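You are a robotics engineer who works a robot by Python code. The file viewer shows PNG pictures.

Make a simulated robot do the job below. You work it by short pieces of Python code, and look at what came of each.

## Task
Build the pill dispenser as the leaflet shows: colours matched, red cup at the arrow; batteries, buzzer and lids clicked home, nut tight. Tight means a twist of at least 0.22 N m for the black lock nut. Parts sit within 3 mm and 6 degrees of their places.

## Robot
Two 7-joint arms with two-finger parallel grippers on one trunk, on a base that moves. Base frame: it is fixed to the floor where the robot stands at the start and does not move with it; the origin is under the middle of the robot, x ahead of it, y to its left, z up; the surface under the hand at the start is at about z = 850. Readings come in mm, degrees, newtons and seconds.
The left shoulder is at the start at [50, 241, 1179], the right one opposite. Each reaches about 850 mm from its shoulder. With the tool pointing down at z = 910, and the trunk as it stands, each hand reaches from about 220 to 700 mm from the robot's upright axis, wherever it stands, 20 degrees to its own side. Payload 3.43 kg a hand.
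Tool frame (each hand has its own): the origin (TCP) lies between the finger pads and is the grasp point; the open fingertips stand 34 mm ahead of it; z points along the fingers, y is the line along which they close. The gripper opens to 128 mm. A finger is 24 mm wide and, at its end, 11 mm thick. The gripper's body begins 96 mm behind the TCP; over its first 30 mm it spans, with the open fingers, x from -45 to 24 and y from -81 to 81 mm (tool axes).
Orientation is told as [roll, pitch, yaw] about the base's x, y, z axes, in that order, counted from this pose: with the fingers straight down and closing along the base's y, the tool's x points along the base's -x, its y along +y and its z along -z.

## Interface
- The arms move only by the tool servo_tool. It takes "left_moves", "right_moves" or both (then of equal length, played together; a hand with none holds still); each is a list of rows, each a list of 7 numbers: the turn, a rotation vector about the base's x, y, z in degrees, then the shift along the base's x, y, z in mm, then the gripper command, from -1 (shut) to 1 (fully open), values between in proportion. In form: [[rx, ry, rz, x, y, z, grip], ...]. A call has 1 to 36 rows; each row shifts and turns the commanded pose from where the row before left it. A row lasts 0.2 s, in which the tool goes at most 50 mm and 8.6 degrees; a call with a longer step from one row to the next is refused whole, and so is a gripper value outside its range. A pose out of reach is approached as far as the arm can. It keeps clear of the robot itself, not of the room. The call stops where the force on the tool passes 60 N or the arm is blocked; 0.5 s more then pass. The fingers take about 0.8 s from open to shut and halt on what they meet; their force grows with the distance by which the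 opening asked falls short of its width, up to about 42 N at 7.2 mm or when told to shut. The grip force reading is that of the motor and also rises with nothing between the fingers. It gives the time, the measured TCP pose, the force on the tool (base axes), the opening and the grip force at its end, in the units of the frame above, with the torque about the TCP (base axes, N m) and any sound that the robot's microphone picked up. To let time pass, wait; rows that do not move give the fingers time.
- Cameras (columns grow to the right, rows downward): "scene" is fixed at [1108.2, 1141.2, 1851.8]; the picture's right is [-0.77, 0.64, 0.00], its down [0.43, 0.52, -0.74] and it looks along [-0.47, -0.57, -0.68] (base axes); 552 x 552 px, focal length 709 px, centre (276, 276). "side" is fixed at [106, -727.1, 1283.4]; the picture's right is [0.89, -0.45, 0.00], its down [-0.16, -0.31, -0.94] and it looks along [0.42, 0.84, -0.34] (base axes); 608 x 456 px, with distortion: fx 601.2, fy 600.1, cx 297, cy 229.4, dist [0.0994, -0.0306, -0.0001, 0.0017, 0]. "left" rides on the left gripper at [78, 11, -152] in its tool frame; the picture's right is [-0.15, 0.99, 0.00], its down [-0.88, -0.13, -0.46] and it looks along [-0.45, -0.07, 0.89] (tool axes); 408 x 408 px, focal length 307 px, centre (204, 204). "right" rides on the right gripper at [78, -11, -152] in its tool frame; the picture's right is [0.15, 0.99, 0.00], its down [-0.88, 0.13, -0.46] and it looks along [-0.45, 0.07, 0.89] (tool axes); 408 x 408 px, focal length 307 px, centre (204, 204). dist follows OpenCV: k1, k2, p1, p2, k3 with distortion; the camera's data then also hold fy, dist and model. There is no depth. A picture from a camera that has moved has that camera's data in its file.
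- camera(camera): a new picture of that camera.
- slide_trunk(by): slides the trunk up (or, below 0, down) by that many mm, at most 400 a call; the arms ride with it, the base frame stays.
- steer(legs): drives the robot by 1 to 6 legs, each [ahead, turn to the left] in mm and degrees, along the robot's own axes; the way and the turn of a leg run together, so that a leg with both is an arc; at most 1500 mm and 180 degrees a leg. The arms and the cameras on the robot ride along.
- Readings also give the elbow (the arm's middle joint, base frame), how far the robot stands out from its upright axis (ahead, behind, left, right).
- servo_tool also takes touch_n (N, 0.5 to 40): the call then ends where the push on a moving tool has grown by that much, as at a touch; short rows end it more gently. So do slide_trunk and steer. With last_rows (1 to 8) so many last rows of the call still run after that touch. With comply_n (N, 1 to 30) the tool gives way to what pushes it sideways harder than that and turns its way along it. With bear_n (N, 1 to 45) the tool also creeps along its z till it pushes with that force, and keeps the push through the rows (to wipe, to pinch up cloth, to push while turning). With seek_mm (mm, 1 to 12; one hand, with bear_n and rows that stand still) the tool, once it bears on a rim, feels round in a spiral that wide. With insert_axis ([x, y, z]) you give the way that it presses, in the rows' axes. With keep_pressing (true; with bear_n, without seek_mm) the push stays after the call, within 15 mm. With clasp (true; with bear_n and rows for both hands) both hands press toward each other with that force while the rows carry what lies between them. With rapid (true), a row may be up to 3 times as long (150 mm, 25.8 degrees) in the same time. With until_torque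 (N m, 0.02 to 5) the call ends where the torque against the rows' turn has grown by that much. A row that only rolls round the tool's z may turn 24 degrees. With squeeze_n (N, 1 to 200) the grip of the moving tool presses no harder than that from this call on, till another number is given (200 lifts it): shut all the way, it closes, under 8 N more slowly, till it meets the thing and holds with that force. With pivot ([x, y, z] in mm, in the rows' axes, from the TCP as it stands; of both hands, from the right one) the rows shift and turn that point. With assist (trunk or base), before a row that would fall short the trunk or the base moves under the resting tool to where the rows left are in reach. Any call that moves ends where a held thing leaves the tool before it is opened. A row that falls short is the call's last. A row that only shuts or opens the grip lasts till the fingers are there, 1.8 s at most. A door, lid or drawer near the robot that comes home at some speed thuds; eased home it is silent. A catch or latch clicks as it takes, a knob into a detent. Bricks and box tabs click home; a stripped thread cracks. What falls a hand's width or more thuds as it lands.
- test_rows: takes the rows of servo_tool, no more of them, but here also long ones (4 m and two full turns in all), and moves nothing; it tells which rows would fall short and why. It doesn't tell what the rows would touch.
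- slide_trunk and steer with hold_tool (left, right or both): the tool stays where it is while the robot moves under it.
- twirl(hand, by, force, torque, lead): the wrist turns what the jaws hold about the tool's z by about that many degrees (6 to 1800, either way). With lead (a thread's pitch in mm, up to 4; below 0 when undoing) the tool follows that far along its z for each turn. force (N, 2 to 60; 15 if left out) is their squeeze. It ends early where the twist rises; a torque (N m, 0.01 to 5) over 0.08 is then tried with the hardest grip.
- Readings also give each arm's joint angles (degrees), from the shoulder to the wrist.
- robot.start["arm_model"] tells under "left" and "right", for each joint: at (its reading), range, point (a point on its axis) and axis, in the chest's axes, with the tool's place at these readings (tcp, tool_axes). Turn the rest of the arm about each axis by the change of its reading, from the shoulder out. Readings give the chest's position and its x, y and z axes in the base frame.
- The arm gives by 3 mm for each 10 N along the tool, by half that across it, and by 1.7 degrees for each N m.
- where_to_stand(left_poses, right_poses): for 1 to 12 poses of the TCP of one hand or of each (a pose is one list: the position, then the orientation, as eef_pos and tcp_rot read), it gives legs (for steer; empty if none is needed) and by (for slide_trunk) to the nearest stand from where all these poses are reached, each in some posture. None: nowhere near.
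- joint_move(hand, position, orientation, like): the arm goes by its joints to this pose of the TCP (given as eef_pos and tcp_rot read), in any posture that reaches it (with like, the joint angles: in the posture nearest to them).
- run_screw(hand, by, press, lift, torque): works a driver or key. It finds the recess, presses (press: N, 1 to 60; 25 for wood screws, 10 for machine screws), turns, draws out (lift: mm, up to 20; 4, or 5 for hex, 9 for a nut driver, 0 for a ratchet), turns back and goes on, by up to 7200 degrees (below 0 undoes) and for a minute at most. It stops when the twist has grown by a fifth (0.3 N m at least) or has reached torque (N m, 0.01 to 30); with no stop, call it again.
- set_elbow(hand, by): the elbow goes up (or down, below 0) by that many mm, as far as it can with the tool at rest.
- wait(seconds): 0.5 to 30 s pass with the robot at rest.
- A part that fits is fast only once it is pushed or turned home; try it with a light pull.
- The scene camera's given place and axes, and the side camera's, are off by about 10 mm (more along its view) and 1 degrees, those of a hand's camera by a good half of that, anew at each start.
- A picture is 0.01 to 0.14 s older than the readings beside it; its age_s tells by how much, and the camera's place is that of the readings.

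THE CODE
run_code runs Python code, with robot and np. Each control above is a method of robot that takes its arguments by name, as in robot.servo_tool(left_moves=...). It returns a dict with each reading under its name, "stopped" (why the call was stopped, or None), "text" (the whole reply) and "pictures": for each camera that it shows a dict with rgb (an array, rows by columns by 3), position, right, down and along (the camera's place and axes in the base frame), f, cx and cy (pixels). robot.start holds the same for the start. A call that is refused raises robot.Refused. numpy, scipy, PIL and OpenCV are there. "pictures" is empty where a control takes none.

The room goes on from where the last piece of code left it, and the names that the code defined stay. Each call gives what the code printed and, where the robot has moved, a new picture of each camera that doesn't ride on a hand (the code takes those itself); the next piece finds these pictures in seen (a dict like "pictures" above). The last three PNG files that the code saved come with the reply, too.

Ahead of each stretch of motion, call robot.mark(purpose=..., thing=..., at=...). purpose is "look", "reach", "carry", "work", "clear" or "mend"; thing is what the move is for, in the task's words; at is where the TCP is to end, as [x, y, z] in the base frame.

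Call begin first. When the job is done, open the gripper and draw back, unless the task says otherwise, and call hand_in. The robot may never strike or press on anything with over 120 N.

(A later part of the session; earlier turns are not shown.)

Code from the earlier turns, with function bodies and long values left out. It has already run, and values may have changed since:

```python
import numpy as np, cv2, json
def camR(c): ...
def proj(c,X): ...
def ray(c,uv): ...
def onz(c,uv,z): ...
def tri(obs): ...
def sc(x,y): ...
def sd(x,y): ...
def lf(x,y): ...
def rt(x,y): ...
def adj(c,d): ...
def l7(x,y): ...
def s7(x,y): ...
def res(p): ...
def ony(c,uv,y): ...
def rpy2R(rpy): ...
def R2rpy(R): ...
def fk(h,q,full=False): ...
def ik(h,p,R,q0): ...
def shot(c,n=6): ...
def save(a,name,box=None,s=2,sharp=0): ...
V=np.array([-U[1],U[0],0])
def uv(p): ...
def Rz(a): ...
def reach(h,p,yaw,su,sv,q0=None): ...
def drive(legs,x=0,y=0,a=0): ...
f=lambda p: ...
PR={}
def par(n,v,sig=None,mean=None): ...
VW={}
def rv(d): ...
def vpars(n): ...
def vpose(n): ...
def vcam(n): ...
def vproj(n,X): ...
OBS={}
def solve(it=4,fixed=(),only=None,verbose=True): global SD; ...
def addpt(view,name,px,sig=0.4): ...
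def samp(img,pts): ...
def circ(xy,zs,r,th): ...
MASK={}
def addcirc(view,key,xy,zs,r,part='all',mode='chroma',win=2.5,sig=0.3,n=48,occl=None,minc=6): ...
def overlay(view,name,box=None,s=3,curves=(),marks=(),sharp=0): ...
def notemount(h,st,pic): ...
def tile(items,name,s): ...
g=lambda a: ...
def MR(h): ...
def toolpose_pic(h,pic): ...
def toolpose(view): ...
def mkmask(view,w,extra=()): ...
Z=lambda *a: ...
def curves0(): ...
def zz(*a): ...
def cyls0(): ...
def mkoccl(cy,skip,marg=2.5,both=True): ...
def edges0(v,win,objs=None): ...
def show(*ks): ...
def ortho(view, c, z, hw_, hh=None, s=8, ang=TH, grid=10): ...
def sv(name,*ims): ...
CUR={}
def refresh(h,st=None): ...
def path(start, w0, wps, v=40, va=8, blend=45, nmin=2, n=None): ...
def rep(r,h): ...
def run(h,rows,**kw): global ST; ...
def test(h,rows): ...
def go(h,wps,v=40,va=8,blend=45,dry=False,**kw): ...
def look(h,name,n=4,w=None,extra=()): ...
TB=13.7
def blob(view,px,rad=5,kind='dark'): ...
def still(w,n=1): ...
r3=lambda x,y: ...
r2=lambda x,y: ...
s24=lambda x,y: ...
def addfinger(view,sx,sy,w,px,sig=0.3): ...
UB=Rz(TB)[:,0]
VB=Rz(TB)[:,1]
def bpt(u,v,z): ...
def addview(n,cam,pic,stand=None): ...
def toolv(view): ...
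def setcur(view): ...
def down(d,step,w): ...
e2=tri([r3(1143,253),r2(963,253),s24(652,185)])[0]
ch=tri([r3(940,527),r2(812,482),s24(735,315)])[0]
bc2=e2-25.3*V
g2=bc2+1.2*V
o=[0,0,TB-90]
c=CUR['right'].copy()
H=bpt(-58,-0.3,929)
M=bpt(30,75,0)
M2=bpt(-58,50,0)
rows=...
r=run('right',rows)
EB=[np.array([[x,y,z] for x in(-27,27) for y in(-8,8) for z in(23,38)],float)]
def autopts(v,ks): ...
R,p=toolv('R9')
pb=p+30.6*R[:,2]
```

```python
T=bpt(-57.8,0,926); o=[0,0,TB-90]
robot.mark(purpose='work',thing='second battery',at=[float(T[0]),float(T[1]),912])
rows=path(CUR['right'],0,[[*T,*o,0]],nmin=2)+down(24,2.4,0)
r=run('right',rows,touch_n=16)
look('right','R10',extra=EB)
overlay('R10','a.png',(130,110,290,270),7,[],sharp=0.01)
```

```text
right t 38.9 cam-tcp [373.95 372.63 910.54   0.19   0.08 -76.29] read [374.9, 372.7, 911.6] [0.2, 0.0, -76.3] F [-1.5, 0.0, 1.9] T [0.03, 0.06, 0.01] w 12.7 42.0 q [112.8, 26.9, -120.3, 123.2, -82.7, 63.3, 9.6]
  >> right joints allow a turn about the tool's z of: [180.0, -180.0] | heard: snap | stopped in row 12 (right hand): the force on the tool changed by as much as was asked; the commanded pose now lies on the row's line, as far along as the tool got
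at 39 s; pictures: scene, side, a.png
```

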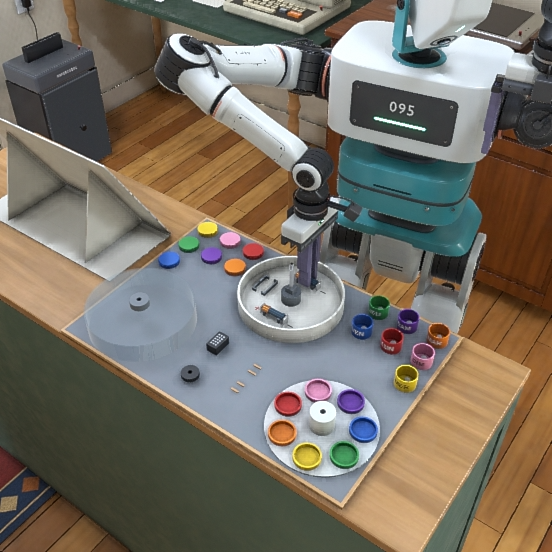

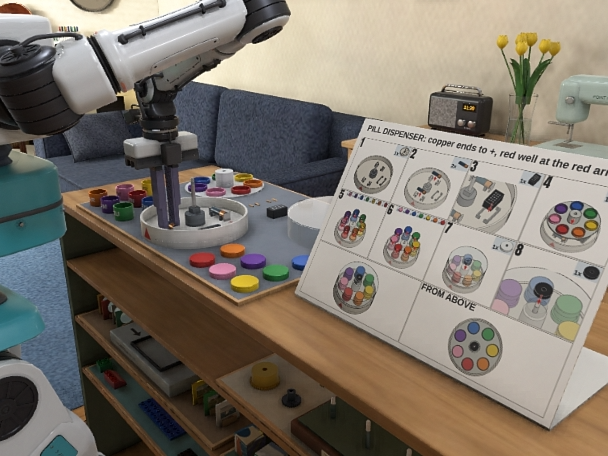

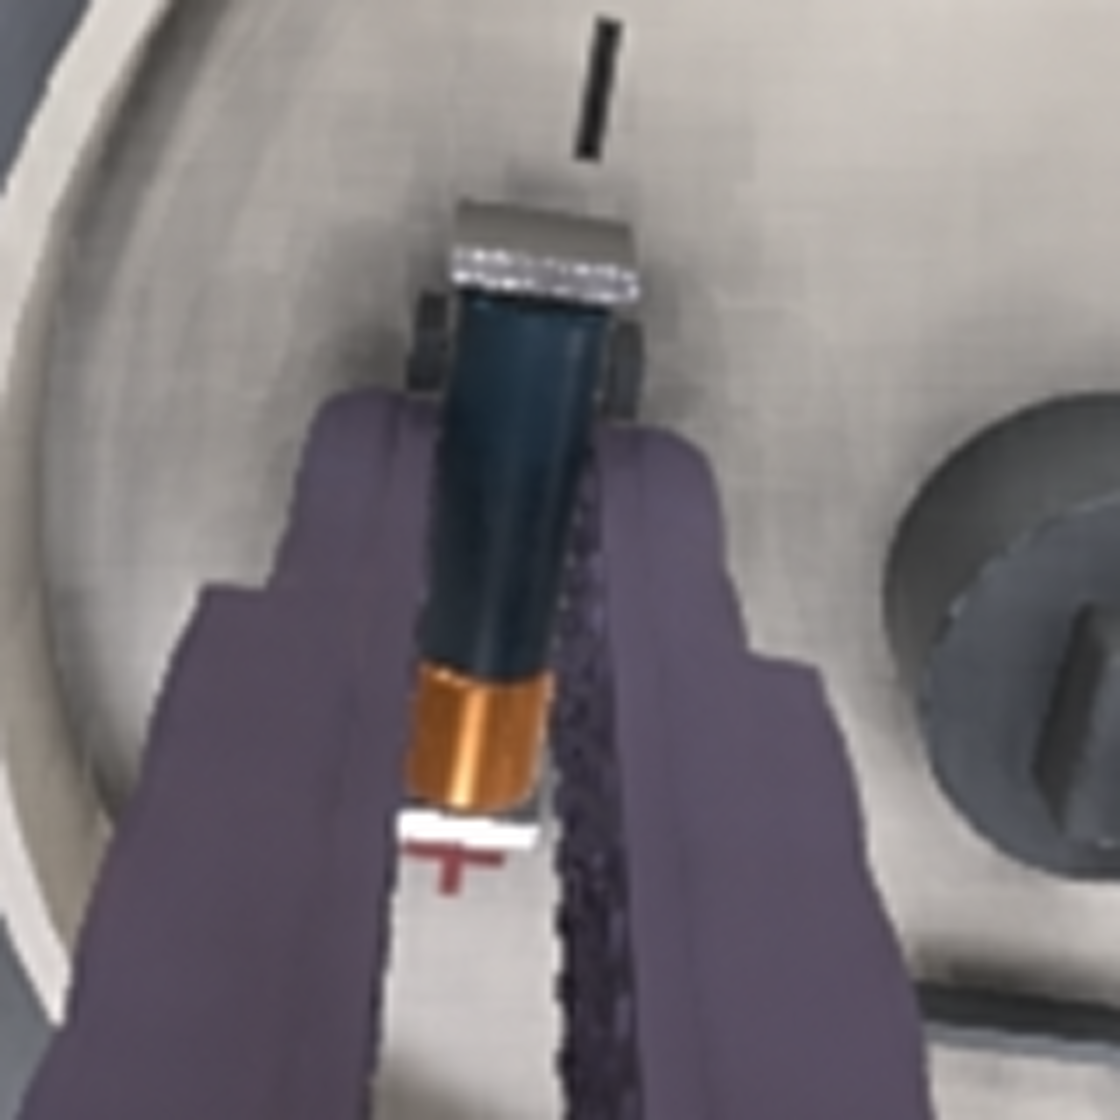

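```python
show('p_buz','p_plus1','p_plus2','base')
zf=PR['p_plus1'][2]
sv('a.png',*[ortho(v,PR['p_buz'],PR['p_buz'][2],22,30,s=14,ang=TB,grid=5) for v in('R2','R5')])
sv('b.png',*[ortho(v,bpt(0,-64,0),zf+4,22,32,s=12,ang=TB,grid=5) for v in('R5','R9','R0')])
sv('c.png',*[ortho(v,bpt(0,-64,0),zf+4,22,32,s=12,ang=TB,grid=5) for v in('R1','R2','scene0')])
```

```text
p_buz [611.4  382.66 877.04] [0.63 0.6  1.36]
p_plus1 [384.36 333.33 869.58] [0.51 0.51 1.33]
p_plus2 [497.66 360.59 869.36] [0.54 0.53 1.33]
base [430.79 385.68] [0.47 0.46]
at 39 s; pictures: a.png, b.png, c.png
```

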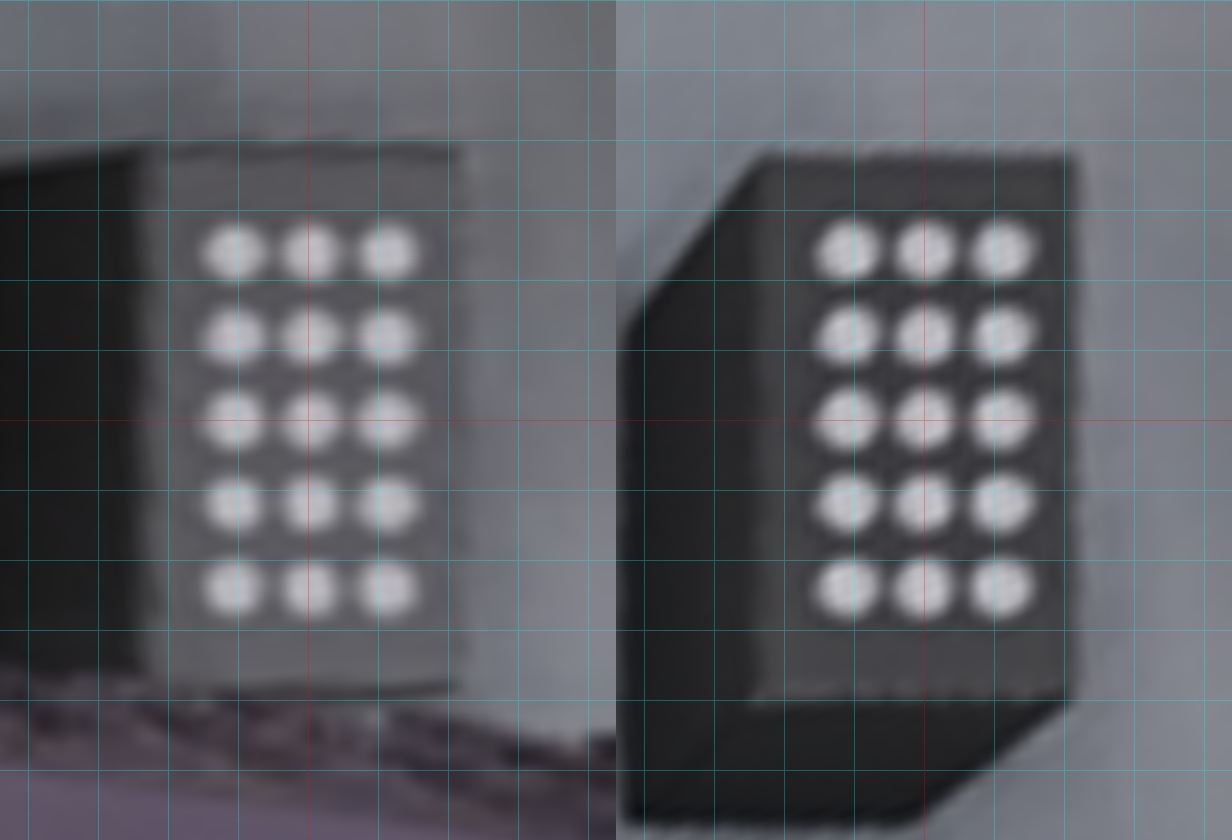

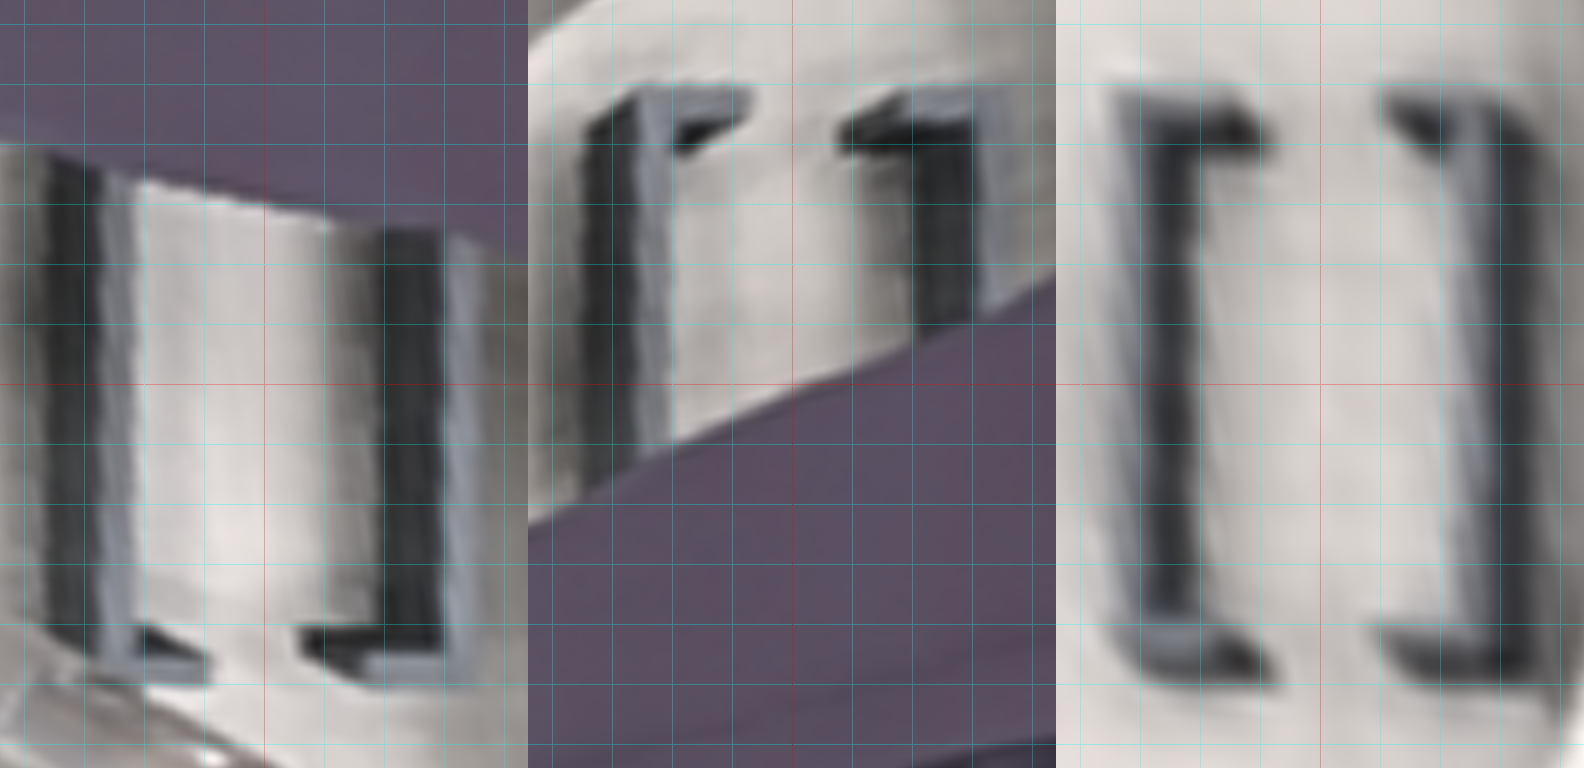

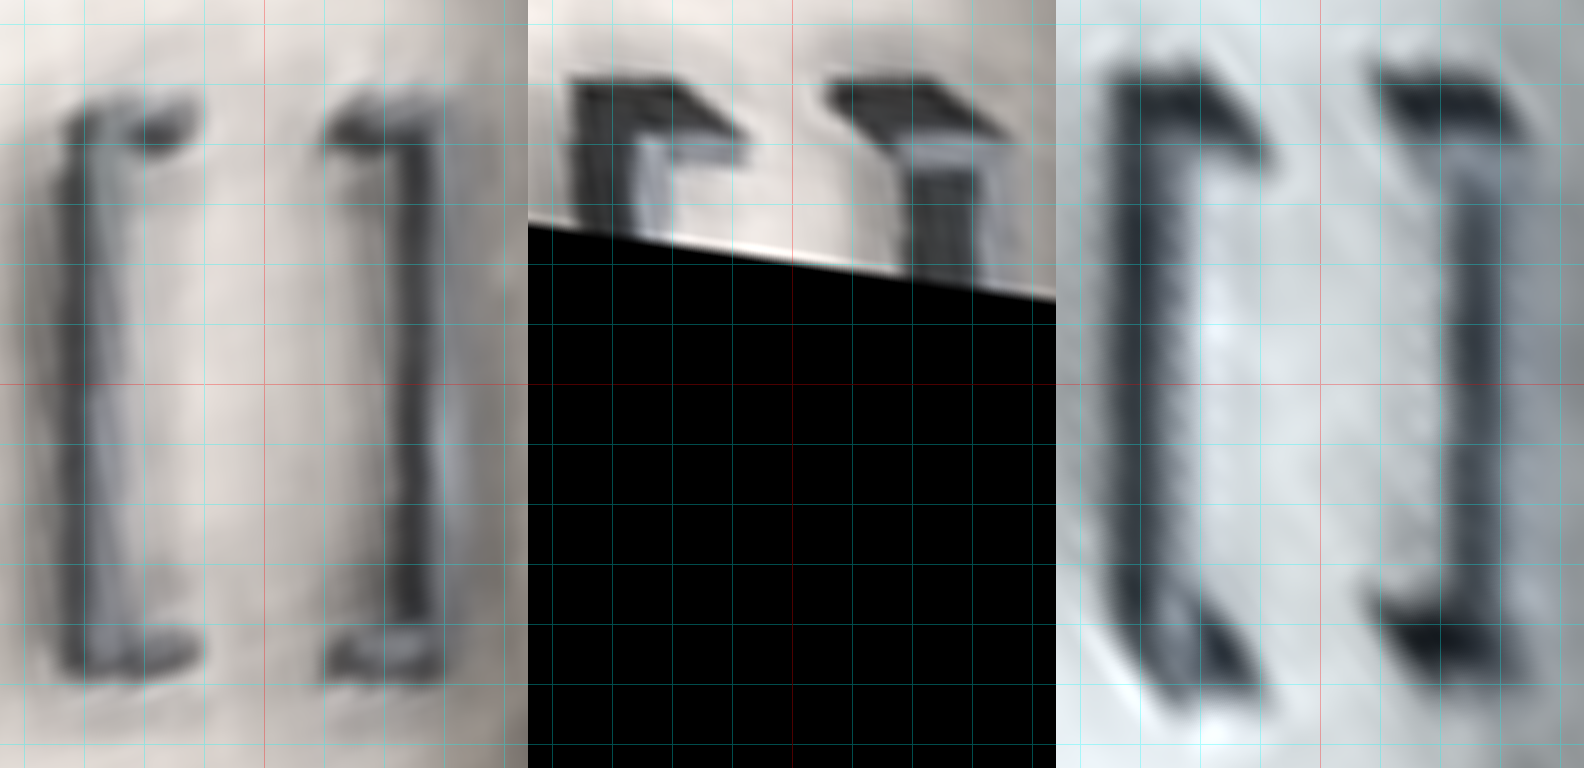

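```python
c=refresh('right').copy(); o=[0,0,TB-90]; BZ=PR['p_buz'].copy(); M=bpt(-45,-55,0)
robot.mark(purpose='reach',thing='buzzer',at=[float(BZ[0]),float(BZ[1]),902])
rows=still(26)+path(c,26,[[c[0],c[1],955,*o,26],[M[0],M[1],975,*o,30],[BZ[0],BZ[1],965,*o,54],[BZ[0],BZ[1],925,*o,54]],v=38,blend=40)
print(test('right',rows))
r=run('right',rows)
look('right','R11')
p0=vproj('R11',PR['p_buz'])[0]; b=blob('R11',p0,4,'bright'); print(p0,b); addpt('R11','p_buz',b,0.3)
for win in(4,2):
    edges0('R11',win,['base','car','well']); solve(2)
show('v_R11','p_buz'); print(setcur('R11'))
overlay('R11','a.png',None,3,curves0(),[PR['p_buz']])
```

```text
every row is in reach
right t 42.2 cam-tcp [610.32 382.   925.7   -0.08  -0.15 -76.43] read [610.6, 382.4, 924.9] [0.0, -0.2, -76.4] F [0.2, -0.1, 0.4] T [0.0, -0.03, 0.0] w 53.6 0.1 q [103.7, 26.2, -117.3, 73.1, -71.6, 74.2, -38.0]
  >> right joints allow a turn about the tool's z of: [220.0, -130.0]
[203.62 177.23] [203.7  177.25]
rms 1.2 4028
rms 1.2 4028
v_R11 [ 0.01 -0.   -0.   -0.21 -0.03 -0.26] [0.07 0.07 0.06 0.37 0.37 0.5 ]
p_buz [611.3  382.69 877.07] [0.6  0.56 1.36]
[610.03 382.06 925.9   -0.08  -0.14 -76.43]
at 42 s; pictures: scene, side, a.png
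```

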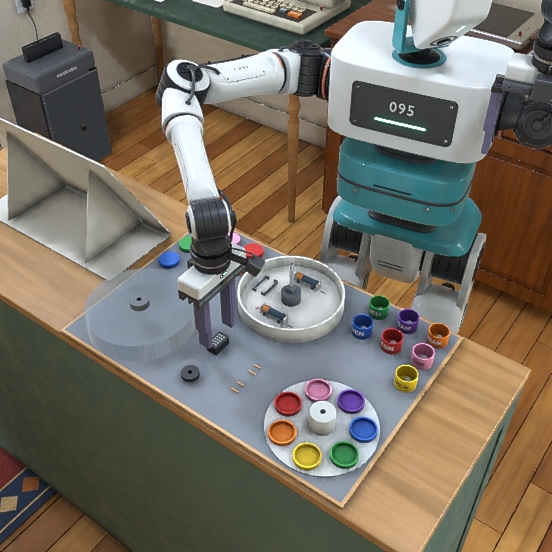

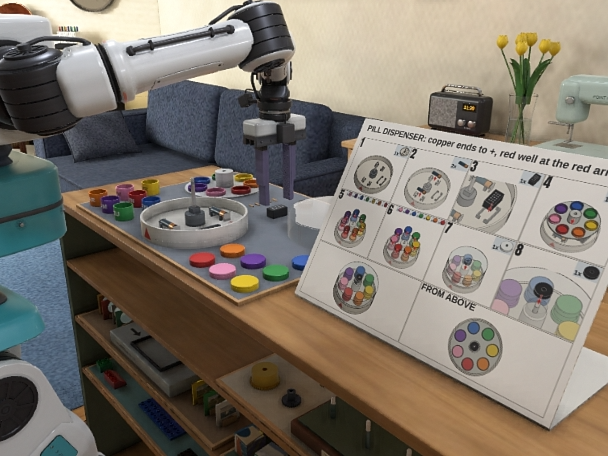

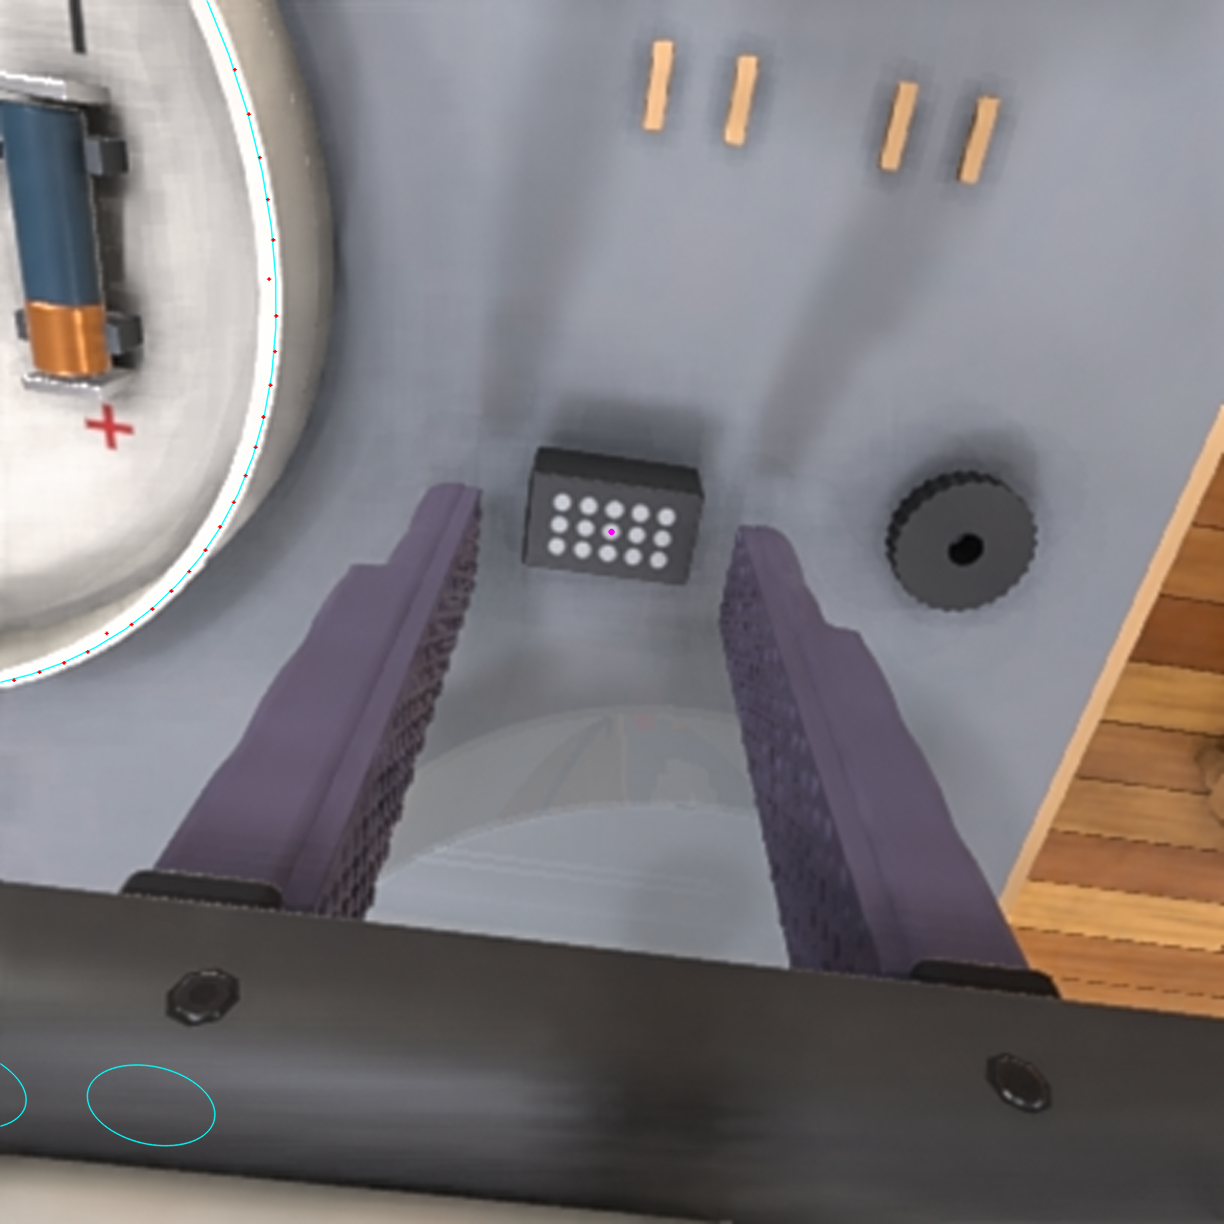

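```python
BZ=PR['p_buz'].copy(); o=[0,0,TB-90]
rows=path(CUR['right'],54,[[BZ[0],BZ[1],901.5,*o,50]],v=14)+still(0)
r=run('right',rows)
assert 36<r['right_grip_width']<41
EZ=[np.array([[x,y,z] for x in(-13,13) for y in(-21,21) for z in(23,45)],float)]
look('right','R12',extra=EZ)
c=CUR['right'].copy(); H=bpt(-0.3,-64.3,930)
robot.mark(purpose='carry',thing='buzzer',at=[float(H[0]),float(H[1]),913])
r=go('right',[[c[0],c[1],975,*o,0],[H[0],H[1],975,*o,0],[*H,*o,0]],v=34,blend=35)
look('right','R13',extra=EZ)
for win in(4,2):
    edges0('R13',win,['base','lid']); solve(2)
overlay('R13','a.png',None,3,curves0(),[np.array([PR['p_'+k] for k in('plus1','plus2','minus1','minus2','post')])])
```

```text
right t 44.3 cam-tcp [612.48 384.49 900.21  -0.03  -0.08 -76.43] read [612.4, 384.7, 900.6] [0.1, -0.2, -76.4] F [-0.4, 0.2, 0.5] T [-0.02, 0.0, 0.03] w 38.6 41.9 q [101.0, 25.5, -117.7, 71.9, -72.9, 71.9, -38.1]
  >> right joints allow a turn about the tool's z of: [220.0, -130.0]
right t 46.9 cam-tcp [445.98 321.56 931.07  -0.23  -0.08 -76.02] read [444.8, 320.9, 930.6] [-0.1, -0.1, -76.2] F [-0.6, 0.2, -0.5] T [-0.05, -0.01, 0.04] w 38.6 42.1 q [114.9, 41.3, -121.6, 119.4, -80.0, 68.8, -8.7]
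  >> right joints allow a turn about the tool's z of: [190.0, -160.0]
rms 1.25 4128
rms 1.23 4110
at 47 s; pictures: scene, side, a.png
```

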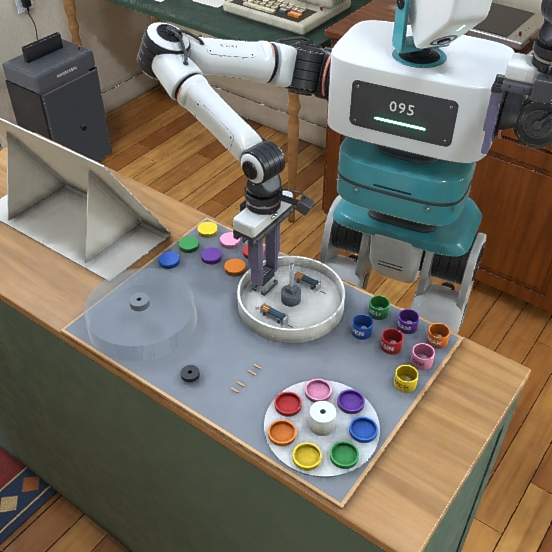

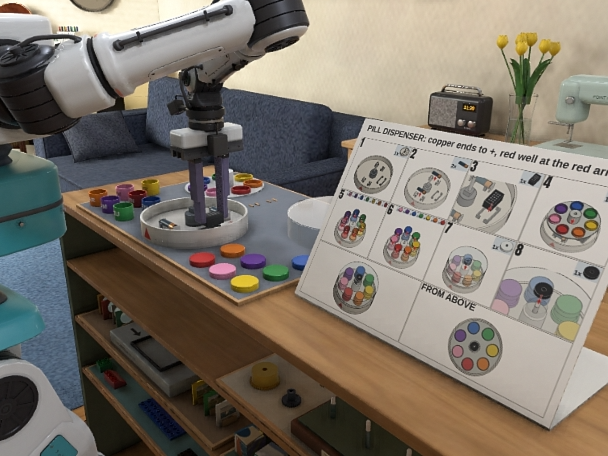

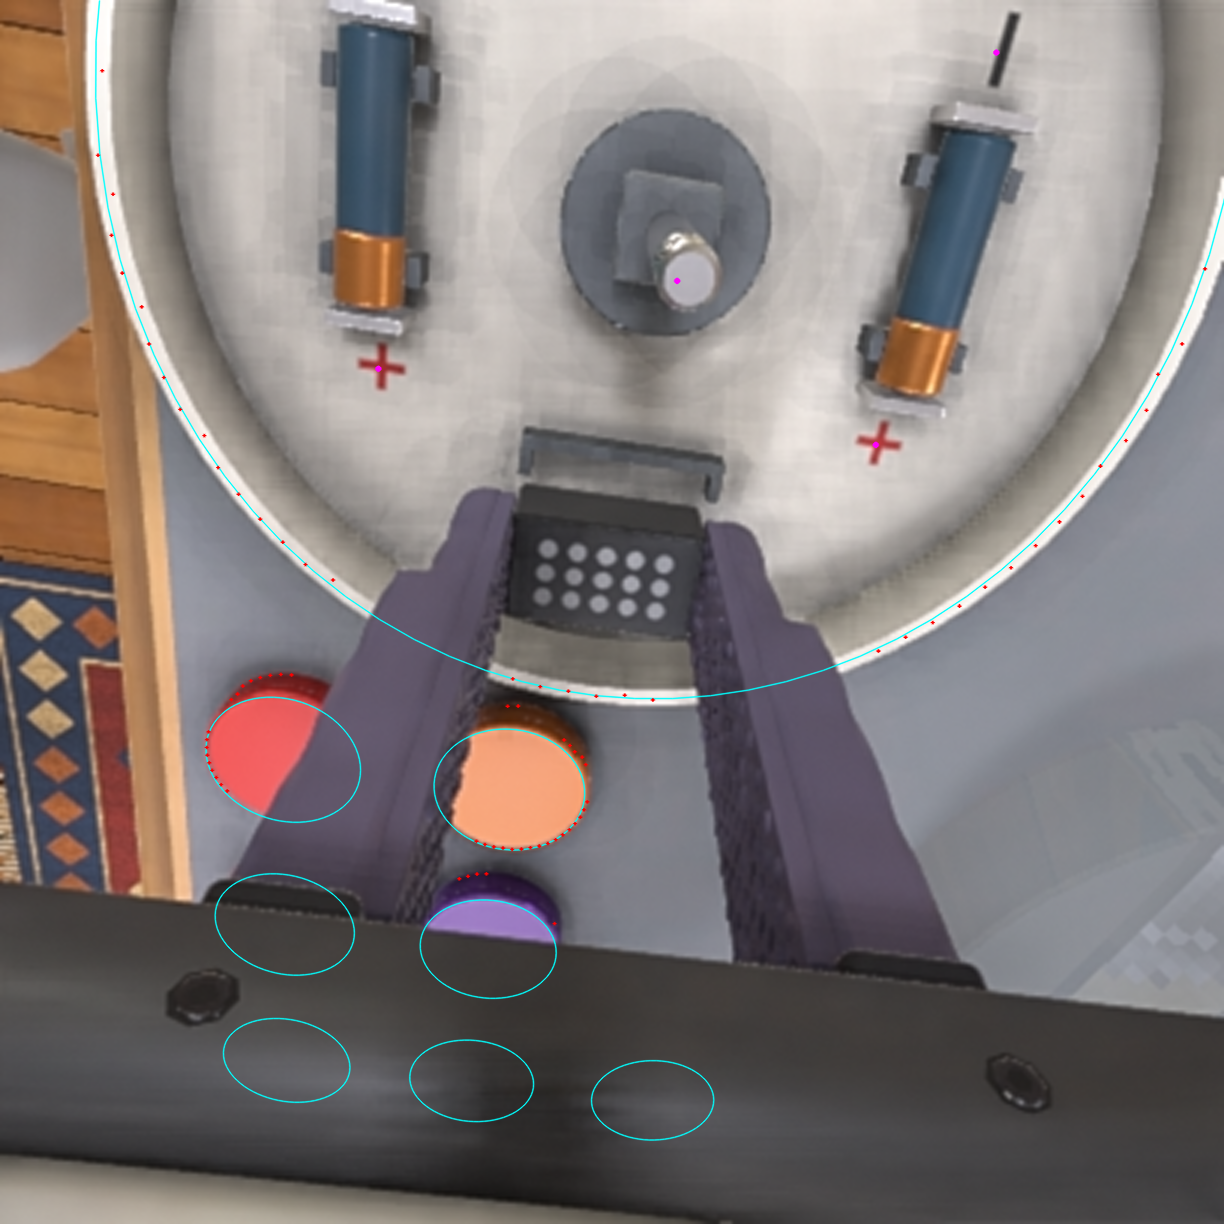

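```python
par('h_floor',PR['p_plus1'][2]-zz(),3); par('h_ped',33,4); par('r_ped',20,1); par('h_post',104,4)
def addptf(view,key,ps,fn,px,sig=0.3):
    px=np.array(px,float); OBS[(view,key)]=(vpars(view)+ps,lambda:(vproj(view,fn())[0]-px)/sig,1.0)
def post_obs(view,px,sig=0.4,b='base'): addptf(view,'post',[b,'z_mat','h_post'],lambda:np.r_[PR[b],zz('h_post')],px,sig)
for v in VW: OBS.pop((v,'p_post'),None)
post_obs('R5',(225/3,695/3)); post_obs('R13',(689/3,277/3)); post_obs('R9',(977/3,789/3),0.6); post_obs('R1',(267.5/3,384/3),0.5); post_obs('scene0',s7(851,180),0.7); post_obs('side0',sd(659,93),0.7)
def ped(v,b='base',win=2.5):
    cy={'post':(PR[b],4,zz(),zz('h_post'))}; oc=mkoccl(cy,[],1.5,False)
    addcirc(v,'pedt',b,Z('h_ped'),'r_ped','far','dark',win=win,occl=oc,sig=0.2,minc=15); addcirc(v,'pedb',b,Z('h_floor'),'r_ped','near','dark',win=win,occl=oc,sig=0.2,minc=15)
for v in['R13']: autopts(v,['plus1','plus2'])
autopts('R9',['plus2']); autopts('R11',['plus2'])
addpt('R9','p_minus1',(650.5/3,350/3),0.4); addpt('R9','p_minus2',(1145/3,425/3),0.4); addpt('R5','p_minus1',(125/3,273/3),0.4); addpt('R13','p_minus2',(1005/3,49/3),0.4)
for v in VW:
    if v[0]=='R' and v not in('R0','R1') and (v,'rim') in OBS: a,b,w=OBS[(v,'rim')]; OBS[(v,'rim')]=(a,b,0.02)
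for it in range(2):
    for v in['R1','L0','scene0','R5','R9','R13']: ped(v)
    solve(2)
show('base','h_floor','h_ped','r_ped','h_post','z_mat','v_R5','v_R9','v_R13','p_plus1','p_plus2','p_minus1','p_minus2','tip_right')
d=PR['p_plus2']-PR['p_plus1']; d2=PR['p_minus2']-PR['p_minus1']; print(np.degrees(np.arctan2(d[1],d[0])),np.degrees(np.arctan2(d2[1],d2[0])))
for k in OBS:
    if k[1]=='post' or (k[0] in('R13','R9','R5') and k[1][:2]=='p_'): print(k,OBS[k][1]())
R,p=toolv('R13'); print(setcur('R13'))
zt=PR['p_buz'][2]-toolv('R12')[1][2]; print('dots below TCP',zt)
pb=p-zt*R[:,2]
sv('a.png',ortho('R13',pb,pb[2],30,30,s=14,ang=R2rpy(R)[2]+90,grid=5),ortho('R13',bpt(0,-64,0),PR['p_plus1'][2]+6.6,30,30,s=14,ang=TB,grid=5))
```

```text
rms 1.27 4372
rms 1.27 4372
base [430.88 385.68] [0.46 0.44]
h_floor [10.7] [0.26]
h_ped [33.28] [0.28]
r_ped [19.88] [0.06]
h_post [104.71] [0.37]
z_mat [859.75] [1.28]
v_R5 [-0.03  0.01  0.01  0.43  0.78  0.87] [0.06 0.06 0.06 0.33 0.32 0.35]
v_R9 [-0.01  0.02 -0.02  0.02 -0.08 -0.2 ] [0.06 0.06 0.07 0.37 0.35 0.38]
v_R13 [-0.06 -0.07 -0.06 -1.03  0.52  0.1 ] [0.06 0.06 0.05 0.33 0.33 0.33]
p_plus1 [384.83 333.34 870.31] [0.48 0.48 1.32]
p_plus2 [497.58 360.64 870.22] [0.5  0.47 1.3 ]
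p_minus1 [368.18 410.37 870.56] [0.49 0.5  1.35]
p_minus2 [480.52 439.01 870.61] [0.49 0.47 1.31]
tip_right [-0.12  0.71  1.4 ] [0.52 0.49 1.1 ]
13.613370539881458 14.299629474042463
('R5', 'p_plus1') [-0.88 -1.09]
('R5', 'p_minus2') [-0.22 -0.81]
('R5', 'p_buz') [-0.15  0.43]
('R5', 'post') [0.31 0.28]
('R13', 'post') [0.21 1.35]
('R9', 'post') [-0.06 -0.92]
('R1', 'post') [-0.71  0.15]
('scene0', 'post') [ 0.21 -2.3 ]
('side0', 'post') [0.71 0.35]
('R13', 'p_plus1') [0.3  0.02]
('R13', 'p_plus2') [-0.09  0.18]
('R9', 'p_plus2') [ 0.72 -0.55]
('R9', 'p_minus1') [-2.85  5.33]
('R9', 'p_minus2') [0.34 0.65]
('R5', 'p_minus1') [-0.03  6.69]
('R13', 'p_minus2') [-0.65  0.56]
[445.3  320.35 931.61  -0.31  -0.16 -76.  ]
dots below TCP -22.610158386346257
at 47 s; pictures: a.png
```

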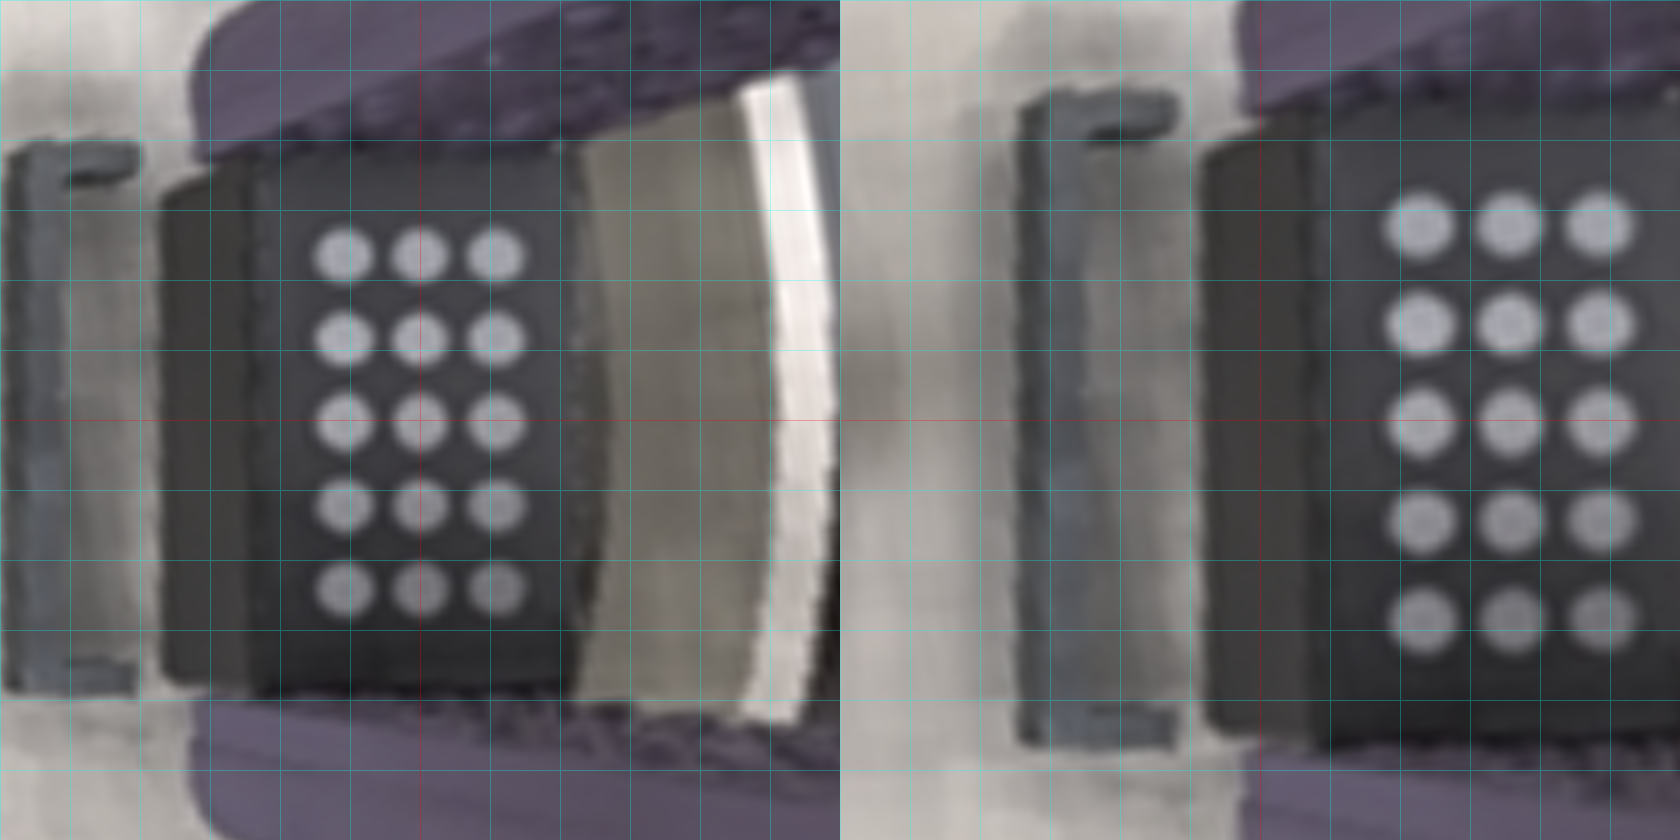

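```python
OBS.pop(('R1','p_minus1'),None); OBS.pop(('L0','p_minus1'),None); OBS.pop(('scene0','p_minus1'),None)
T=bpt(0.1,-64.1,925); o=[0,0,TB-90]
robot.mark(purpose='work',thing='buzzer',at=[float(T[0]),float(T[1]),911.5])
rows=path(CUR['right'],0,[[*T,*o,0]],v=4,nmin=2)+down(24,2.4,0)
r=run('right',rows,touch_n=16)
look('right','R14',extra=EZ)
overlay('R14','a.png',(120,110,290,280),7,[],sharp=0.01)
```

```text
right t 49.2 cam-tcp [446.74 323.62 920.8    0.16   0.24 -76.47] read [446.8, 324.9, 920.1] [0.3, 0.1, -76.5] F [1.3, 0.1, 1.7] T [0.02, -0.04, -0.01] w 38.6 42.2 q [113.3, 40.8, -121.9, 118.9, -82.0, 67.5, -7.6]
  >> right joints allow a turn about the tool's z of: [180.0, -160.0] | stopped in row 9 (right hand): the force on the tool changed by as much as was asked; the commanded pose now lies on the row's line, as far along as the tool got
at 49 s; pictures: scene, side, a.png
```

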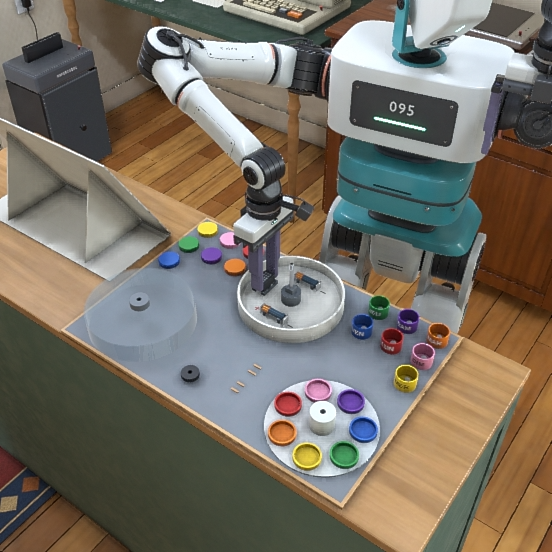

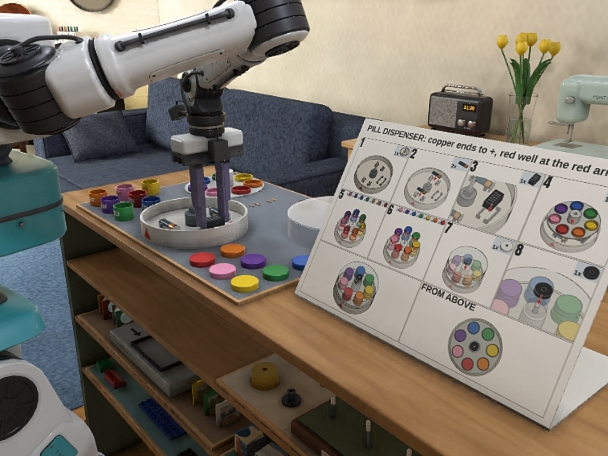

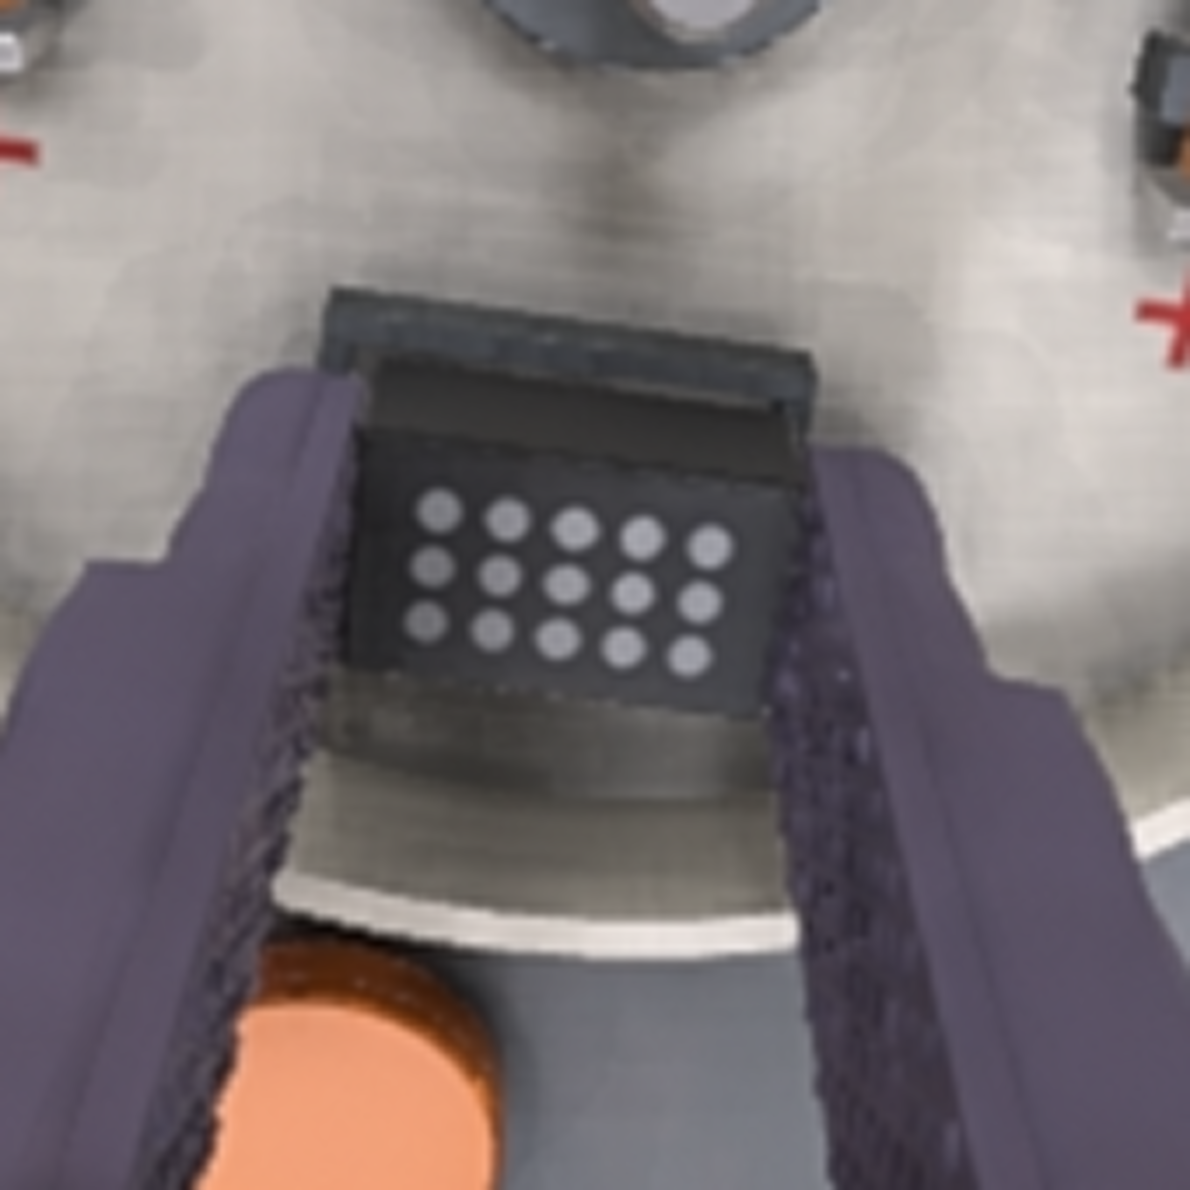

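```python
autopts('R14',['plus1','plus2'])
ped('R14'); edges0('R14',3,['lid']); solve(2)
print(setcur('R14')); d=CUR['right'][:2]-PR['base']; print(d@UB[:2],d@VB[:2])
sv('a.png',ortho('R14',bpt(0,-64,0),PR['p_plus1'][2]+6.6,25,30,s=20,ang=TB,grid=5))
```

```text
rms 1.29 4450
[447.48 324.12 921.21   0.19   0.22 -76.46]
1.6251469635737592 -63.84951027115649
at 49 s; pictures: a.png
```

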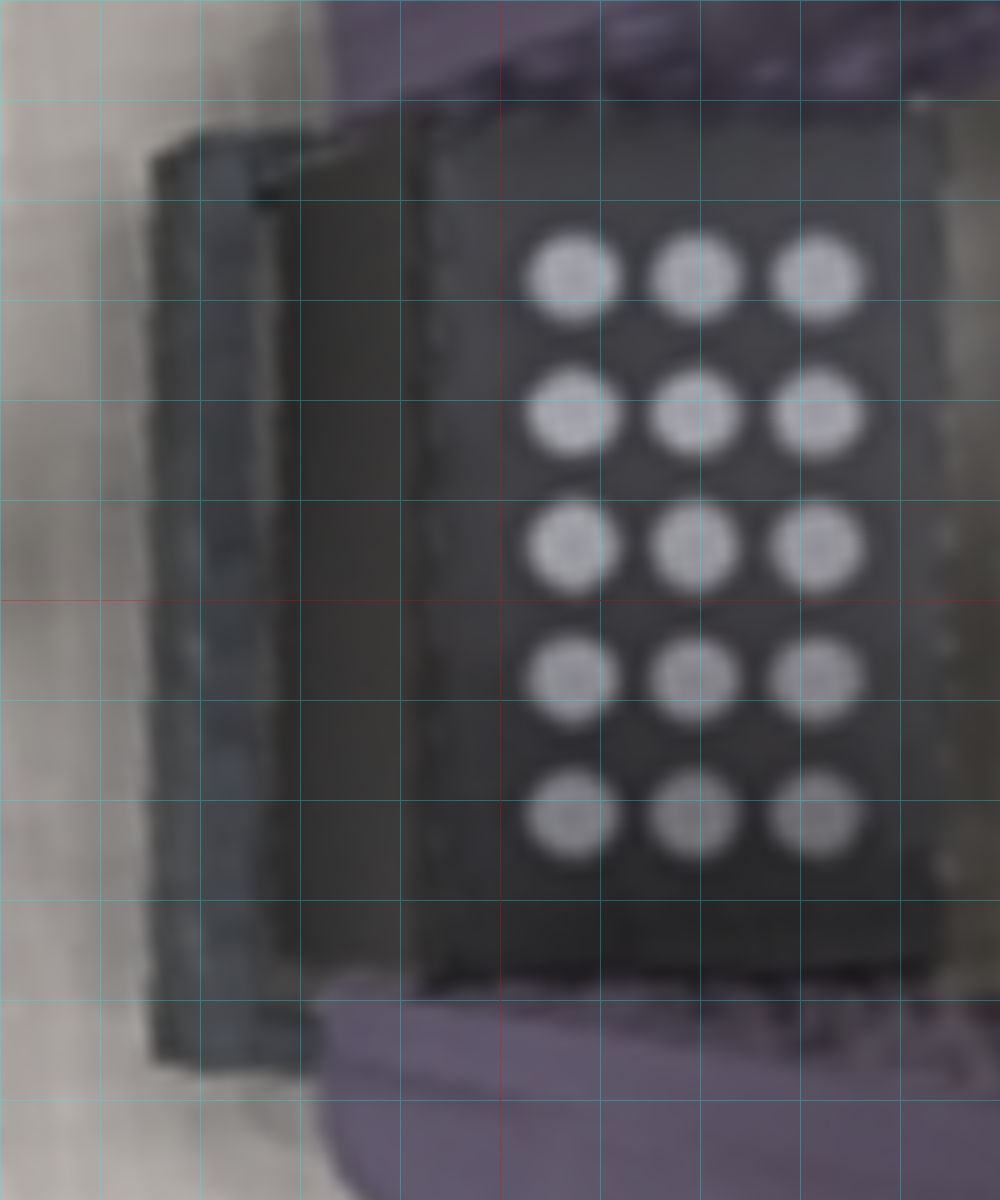

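```python
robot.mark(purpose='work',thing='buzzer',at=[float(T[0]),float(T[1]),912])
d=-1.5*UB+0.1*VB
rows=[[0,0,0,float(d[0]),float(d[1]),0.8,-1]]+still(0,1)+down(20,2.2,0)
r=run('right',rows,touch_n=16)
look('right','R15',extra=EZ)
overlay('R15','a.png',(120,110,290,280),7,[],sharp=0.01)
```

```text
right t 51.9 cam-tcp [445.58 323.78 912.55   0.14  -0.1  -76.54] read [446.2, 324.6, 912.5] [0.3, -0.2, -76.5] F [0.3, 0.0, 0.7] T [-0.07, -0.01, -0.02] w 38.6 42.2 q [112.2, 40.4, -122.2, 119.0, -83.1, 67.2, -6.8]
  >> right joints allow a turn about the tool's z of: [180.0, -160.0] | heard: snap | stopped in row 11 (right hand): the force on the tool changed by as much as was asked; the commanded pose now lies on the row's line, as far along as the tool got
at 52 s; pictures: scene, side, a.png
```

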